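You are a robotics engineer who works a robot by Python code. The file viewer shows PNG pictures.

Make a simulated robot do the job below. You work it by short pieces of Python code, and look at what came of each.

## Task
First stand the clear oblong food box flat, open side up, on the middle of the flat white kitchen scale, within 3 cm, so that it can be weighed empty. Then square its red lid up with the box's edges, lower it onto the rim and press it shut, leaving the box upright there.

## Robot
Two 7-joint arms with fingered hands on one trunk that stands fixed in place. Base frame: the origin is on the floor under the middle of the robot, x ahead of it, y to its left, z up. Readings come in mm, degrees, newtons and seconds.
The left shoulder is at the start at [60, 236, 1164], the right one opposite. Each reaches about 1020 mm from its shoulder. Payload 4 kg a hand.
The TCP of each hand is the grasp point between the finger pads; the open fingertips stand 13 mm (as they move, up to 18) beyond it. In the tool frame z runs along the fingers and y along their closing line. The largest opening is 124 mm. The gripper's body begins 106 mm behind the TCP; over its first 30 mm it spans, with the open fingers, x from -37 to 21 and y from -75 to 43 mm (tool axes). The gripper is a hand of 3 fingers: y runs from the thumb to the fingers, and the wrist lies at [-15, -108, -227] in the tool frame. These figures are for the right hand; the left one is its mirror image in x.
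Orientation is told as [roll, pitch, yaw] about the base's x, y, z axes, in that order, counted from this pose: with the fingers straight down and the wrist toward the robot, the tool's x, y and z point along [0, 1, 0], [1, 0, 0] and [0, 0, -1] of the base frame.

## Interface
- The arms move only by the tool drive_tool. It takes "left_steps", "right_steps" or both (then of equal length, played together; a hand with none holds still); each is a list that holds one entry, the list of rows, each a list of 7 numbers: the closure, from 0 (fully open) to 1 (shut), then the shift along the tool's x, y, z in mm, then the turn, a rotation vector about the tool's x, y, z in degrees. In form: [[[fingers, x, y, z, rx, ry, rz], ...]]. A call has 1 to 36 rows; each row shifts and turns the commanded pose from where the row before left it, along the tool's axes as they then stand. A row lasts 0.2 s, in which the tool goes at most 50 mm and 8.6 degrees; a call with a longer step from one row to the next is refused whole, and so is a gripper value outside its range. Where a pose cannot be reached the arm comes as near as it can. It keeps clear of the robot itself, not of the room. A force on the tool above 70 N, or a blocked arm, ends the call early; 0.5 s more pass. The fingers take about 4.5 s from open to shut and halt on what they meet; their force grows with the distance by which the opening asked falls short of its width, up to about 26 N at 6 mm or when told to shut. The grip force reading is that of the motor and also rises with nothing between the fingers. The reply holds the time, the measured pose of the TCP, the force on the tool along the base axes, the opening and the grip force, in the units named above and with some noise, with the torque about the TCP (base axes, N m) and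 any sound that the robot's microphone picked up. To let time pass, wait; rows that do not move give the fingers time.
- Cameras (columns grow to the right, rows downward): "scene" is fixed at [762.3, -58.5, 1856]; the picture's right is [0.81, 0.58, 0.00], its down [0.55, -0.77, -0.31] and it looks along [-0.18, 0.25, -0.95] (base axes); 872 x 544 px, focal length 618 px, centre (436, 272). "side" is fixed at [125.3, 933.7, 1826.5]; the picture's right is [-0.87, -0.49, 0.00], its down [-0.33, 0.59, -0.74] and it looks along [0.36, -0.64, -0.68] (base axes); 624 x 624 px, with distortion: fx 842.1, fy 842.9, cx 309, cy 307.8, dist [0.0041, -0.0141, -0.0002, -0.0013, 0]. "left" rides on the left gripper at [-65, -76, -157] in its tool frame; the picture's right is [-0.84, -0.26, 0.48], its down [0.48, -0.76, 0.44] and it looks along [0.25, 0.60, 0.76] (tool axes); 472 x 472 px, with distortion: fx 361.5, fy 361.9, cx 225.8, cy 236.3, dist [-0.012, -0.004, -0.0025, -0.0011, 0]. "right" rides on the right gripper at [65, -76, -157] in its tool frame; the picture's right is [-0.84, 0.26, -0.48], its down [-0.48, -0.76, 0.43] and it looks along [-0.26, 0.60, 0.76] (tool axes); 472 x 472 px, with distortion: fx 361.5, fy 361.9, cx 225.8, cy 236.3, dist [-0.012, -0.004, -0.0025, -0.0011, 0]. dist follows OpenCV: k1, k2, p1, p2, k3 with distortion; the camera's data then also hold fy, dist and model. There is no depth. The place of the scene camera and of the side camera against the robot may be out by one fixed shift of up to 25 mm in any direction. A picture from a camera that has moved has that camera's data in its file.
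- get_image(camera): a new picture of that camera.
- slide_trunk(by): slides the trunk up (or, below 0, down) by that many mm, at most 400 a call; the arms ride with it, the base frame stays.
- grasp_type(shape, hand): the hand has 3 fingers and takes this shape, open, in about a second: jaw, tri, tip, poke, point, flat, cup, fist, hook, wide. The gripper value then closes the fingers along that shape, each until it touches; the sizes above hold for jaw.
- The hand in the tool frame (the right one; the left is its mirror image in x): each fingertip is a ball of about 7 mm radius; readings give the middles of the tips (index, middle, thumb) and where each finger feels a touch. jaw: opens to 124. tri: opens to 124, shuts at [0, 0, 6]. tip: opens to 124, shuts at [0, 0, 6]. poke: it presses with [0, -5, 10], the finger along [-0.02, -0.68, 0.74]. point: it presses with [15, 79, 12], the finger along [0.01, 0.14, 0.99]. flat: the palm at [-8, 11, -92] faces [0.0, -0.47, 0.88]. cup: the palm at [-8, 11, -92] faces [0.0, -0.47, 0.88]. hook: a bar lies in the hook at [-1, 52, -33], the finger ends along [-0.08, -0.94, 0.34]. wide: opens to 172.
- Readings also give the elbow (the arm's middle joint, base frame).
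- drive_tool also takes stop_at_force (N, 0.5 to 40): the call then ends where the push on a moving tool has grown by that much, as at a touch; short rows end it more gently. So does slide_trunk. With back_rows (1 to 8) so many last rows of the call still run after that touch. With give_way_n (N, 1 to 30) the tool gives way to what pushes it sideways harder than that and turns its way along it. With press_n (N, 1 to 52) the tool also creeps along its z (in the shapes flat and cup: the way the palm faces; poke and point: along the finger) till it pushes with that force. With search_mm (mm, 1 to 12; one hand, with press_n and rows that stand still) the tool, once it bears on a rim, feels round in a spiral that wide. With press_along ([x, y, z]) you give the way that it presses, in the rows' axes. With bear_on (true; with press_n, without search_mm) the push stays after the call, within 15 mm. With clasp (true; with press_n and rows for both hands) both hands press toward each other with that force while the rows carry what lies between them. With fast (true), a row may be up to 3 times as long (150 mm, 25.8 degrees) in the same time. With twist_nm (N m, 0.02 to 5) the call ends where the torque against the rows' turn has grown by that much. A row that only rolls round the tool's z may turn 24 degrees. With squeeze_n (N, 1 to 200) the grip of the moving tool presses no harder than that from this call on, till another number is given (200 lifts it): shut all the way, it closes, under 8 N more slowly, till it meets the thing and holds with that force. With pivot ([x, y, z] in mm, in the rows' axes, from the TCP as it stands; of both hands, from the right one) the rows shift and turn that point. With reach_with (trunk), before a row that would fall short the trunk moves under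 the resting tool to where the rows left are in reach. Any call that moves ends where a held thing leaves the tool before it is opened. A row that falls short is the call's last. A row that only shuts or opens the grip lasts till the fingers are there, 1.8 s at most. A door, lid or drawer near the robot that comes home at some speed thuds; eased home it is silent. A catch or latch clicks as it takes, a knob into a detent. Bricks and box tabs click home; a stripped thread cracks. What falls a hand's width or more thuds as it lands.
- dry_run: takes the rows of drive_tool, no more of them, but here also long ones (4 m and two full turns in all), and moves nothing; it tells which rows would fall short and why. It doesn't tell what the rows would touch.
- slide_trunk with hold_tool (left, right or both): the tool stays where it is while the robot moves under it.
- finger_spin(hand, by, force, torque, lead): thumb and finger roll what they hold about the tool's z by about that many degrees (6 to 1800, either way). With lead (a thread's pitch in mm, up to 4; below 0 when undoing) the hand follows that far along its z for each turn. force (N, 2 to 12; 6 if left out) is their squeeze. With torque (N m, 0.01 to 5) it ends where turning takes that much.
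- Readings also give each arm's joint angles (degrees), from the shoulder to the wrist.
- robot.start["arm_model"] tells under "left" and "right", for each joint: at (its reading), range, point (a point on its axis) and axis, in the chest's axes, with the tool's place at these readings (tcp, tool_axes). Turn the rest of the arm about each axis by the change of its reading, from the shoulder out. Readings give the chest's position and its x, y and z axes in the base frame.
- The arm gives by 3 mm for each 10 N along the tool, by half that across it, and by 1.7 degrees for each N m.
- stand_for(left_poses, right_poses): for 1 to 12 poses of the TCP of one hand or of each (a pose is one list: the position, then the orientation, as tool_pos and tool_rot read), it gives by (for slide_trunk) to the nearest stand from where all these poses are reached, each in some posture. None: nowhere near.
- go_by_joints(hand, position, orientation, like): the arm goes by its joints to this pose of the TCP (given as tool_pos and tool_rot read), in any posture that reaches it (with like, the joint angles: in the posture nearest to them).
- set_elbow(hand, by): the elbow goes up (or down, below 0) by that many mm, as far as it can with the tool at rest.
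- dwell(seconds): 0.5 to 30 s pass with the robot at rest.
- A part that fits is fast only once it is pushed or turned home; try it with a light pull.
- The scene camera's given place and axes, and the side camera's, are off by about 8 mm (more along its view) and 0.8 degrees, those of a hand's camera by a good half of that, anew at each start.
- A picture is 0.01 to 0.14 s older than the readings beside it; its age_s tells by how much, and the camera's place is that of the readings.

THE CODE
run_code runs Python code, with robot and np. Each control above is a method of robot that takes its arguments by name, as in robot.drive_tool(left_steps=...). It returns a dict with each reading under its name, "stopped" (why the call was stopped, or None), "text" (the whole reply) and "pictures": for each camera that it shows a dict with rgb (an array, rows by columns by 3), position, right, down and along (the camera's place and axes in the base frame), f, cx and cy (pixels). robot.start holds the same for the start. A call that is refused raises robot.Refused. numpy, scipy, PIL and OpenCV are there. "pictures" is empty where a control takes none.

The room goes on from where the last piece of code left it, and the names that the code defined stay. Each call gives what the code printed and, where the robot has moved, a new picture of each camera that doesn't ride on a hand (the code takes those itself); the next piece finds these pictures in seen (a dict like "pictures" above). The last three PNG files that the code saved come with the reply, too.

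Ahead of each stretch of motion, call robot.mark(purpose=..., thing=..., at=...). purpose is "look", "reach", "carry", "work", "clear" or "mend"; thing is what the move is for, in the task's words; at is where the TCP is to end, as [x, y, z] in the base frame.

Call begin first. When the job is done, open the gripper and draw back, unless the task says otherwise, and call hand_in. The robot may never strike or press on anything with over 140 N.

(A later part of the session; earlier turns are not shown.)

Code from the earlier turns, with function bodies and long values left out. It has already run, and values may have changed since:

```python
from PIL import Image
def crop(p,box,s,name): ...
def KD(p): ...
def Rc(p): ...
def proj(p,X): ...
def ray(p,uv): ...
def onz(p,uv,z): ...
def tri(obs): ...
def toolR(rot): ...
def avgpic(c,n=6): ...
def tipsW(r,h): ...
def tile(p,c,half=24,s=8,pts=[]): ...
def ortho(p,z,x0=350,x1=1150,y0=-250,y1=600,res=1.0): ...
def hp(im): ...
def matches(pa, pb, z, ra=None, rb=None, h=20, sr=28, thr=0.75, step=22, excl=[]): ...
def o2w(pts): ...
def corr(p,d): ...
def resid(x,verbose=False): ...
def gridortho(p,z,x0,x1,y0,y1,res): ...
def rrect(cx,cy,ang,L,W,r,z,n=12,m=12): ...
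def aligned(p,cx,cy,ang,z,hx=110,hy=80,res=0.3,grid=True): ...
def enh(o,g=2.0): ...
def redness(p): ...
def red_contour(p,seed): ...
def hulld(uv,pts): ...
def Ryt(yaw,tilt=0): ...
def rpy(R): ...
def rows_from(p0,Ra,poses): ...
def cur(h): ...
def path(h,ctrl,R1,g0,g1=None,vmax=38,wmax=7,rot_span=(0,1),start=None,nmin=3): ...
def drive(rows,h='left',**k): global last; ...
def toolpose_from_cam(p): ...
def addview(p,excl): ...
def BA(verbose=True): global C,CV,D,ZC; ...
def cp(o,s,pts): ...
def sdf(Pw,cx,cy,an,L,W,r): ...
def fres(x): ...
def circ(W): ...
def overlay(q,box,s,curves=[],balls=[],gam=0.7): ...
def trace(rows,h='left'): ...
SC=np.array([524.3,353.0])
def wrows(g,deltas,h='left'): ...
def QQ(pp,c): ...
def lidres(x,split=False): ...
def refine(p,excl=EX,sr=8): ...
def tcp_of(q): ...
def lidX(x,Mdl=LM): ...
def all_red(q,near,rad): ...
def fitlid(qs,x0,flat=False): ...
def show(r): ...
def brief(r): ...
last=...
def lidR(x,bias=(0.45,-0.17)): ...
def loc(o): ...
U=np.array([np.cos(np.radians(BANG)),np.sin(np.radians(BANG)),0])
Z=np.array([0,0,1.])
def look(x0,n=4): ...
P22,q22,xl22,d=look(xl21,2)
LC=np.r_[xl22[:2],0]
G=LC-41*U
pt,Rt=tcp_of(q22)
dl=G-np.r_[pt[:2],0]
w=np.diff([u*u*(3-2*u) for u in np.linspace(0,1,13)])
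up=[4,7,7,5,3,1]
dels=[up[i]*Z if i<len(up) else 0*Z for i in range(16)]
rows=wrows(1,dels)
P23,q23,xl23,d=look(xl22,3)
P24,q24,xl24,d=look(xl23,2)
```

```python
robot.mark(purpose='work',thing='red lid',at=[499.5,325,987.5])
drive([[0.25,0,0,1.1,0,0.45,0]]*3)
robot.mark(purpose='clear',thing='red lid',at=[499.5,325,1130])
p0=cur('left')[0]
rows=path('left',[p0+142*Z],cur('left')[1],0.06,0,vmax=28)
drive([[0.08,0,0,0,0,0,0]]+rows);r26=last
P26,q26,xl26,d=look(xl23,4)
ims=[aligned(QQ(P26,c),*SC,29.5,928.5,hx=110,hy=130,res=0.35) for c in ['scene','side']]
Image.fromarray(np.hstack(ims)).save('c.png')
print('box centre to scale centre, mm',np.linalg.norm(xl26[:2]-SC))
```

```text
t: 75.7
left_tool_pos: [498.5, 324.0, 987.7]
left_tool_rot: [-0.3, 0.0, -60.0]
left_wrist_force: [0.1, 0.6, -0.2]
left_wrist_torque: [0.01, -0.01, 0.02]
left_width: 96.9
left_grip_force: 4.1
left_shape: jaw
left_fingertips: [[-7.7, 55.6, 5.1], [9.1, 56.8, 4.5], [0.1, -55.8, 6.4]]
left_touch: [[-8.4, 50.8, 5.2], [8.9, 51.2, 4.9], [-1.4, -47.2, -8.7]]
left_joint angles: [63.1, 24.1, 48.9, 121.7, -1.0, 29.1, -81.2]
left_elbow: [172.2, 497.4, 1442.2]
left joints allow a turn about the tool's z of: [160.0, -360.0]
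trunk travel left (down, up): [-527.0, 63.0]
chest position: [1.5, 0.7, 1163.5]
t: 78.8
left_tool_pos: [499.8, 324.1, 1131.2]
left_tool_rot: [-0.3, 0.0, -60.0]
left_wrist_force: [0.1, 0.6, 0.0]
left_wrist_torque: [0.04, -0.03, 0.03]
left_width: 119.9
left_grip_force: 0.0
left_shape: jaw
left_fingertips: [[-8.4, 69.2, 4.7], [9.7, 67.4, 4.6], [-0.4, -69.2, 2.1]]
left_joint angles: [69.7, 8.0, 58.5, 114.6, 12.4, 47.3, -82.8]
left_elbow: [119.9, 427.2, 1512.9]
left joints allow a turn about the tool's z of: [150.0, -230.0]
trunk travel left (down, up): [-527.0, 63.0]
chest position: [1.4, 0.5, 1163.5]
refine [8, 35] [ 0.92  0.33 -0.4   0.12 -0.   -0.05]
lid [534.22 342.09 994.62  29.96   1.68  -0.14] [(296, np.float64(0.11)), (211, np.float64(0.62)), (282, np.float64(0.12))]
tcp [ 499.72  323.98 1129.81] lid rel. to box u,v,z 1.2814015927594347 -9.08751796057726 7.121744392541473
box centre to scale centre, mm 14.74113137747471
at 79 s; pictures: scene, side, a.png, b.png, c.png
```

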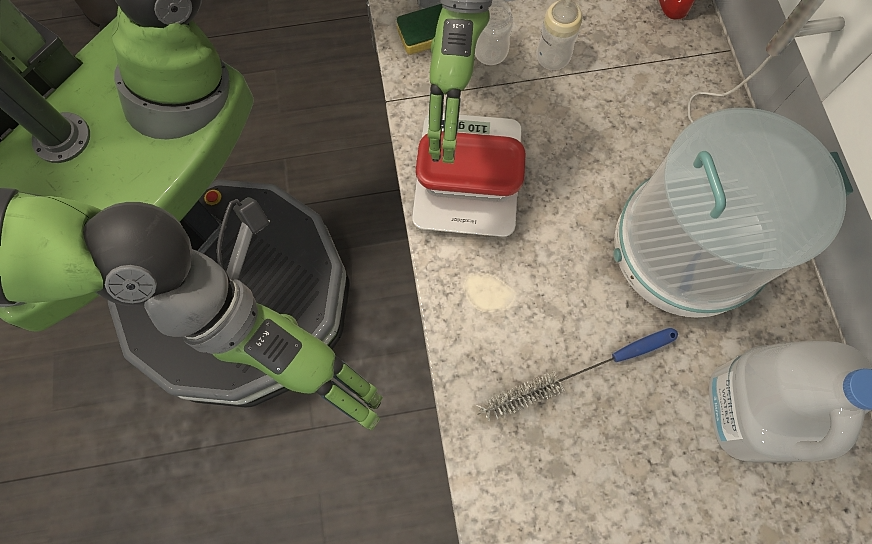

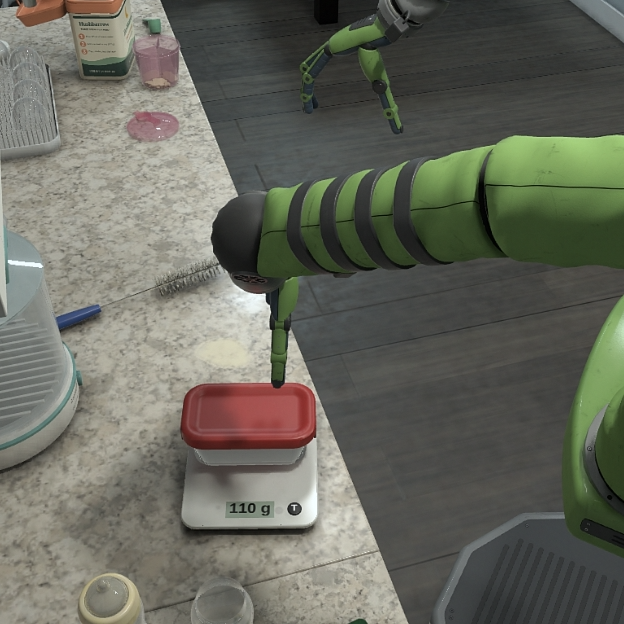

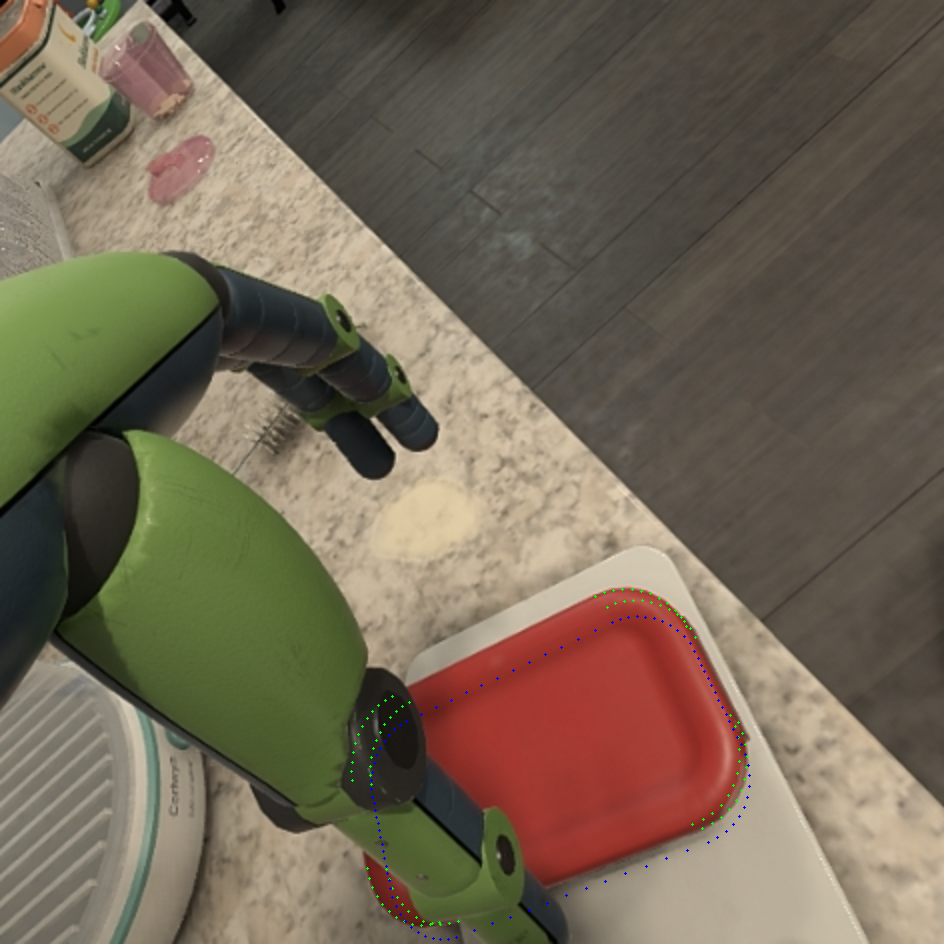

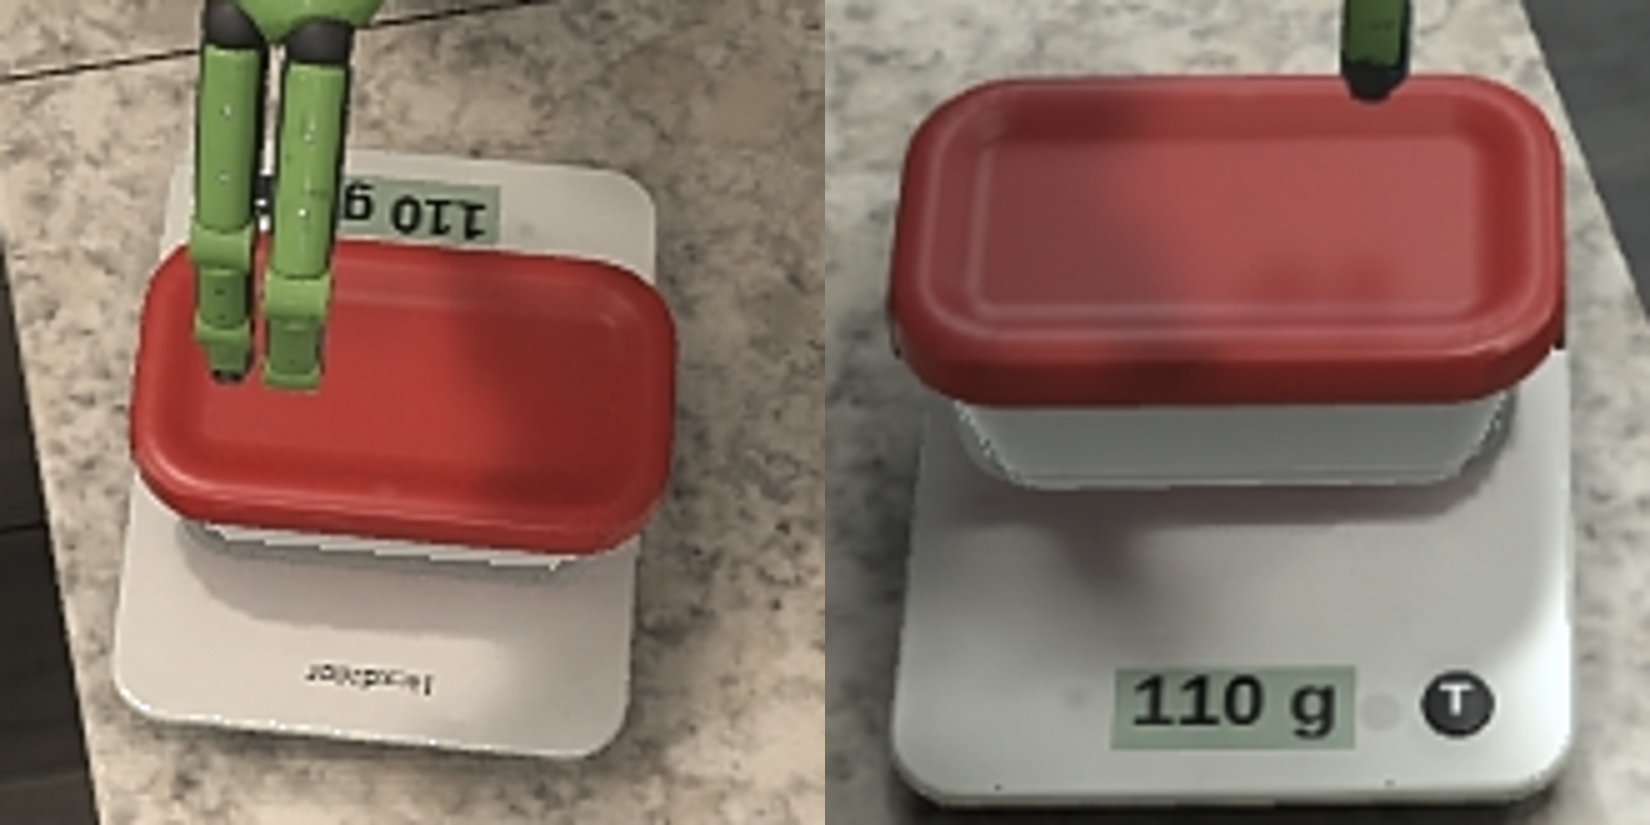

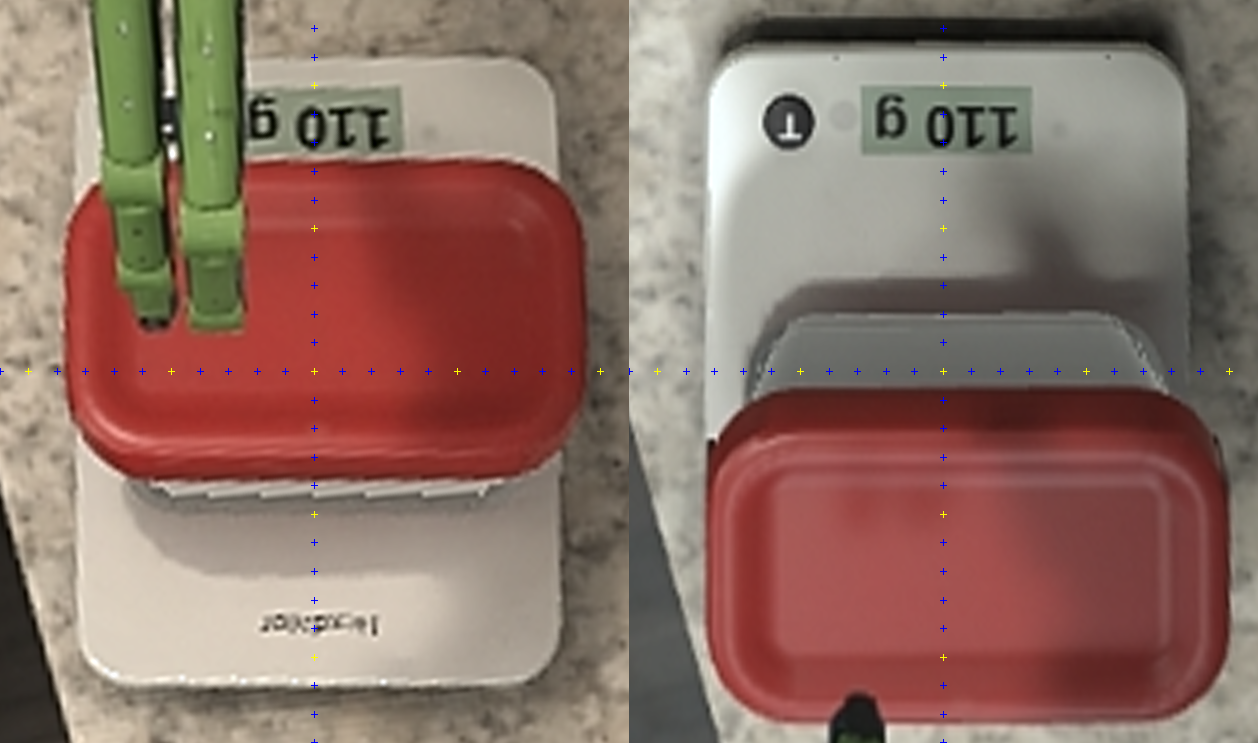

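Request:
hand_in()

```text
Handed in.
```

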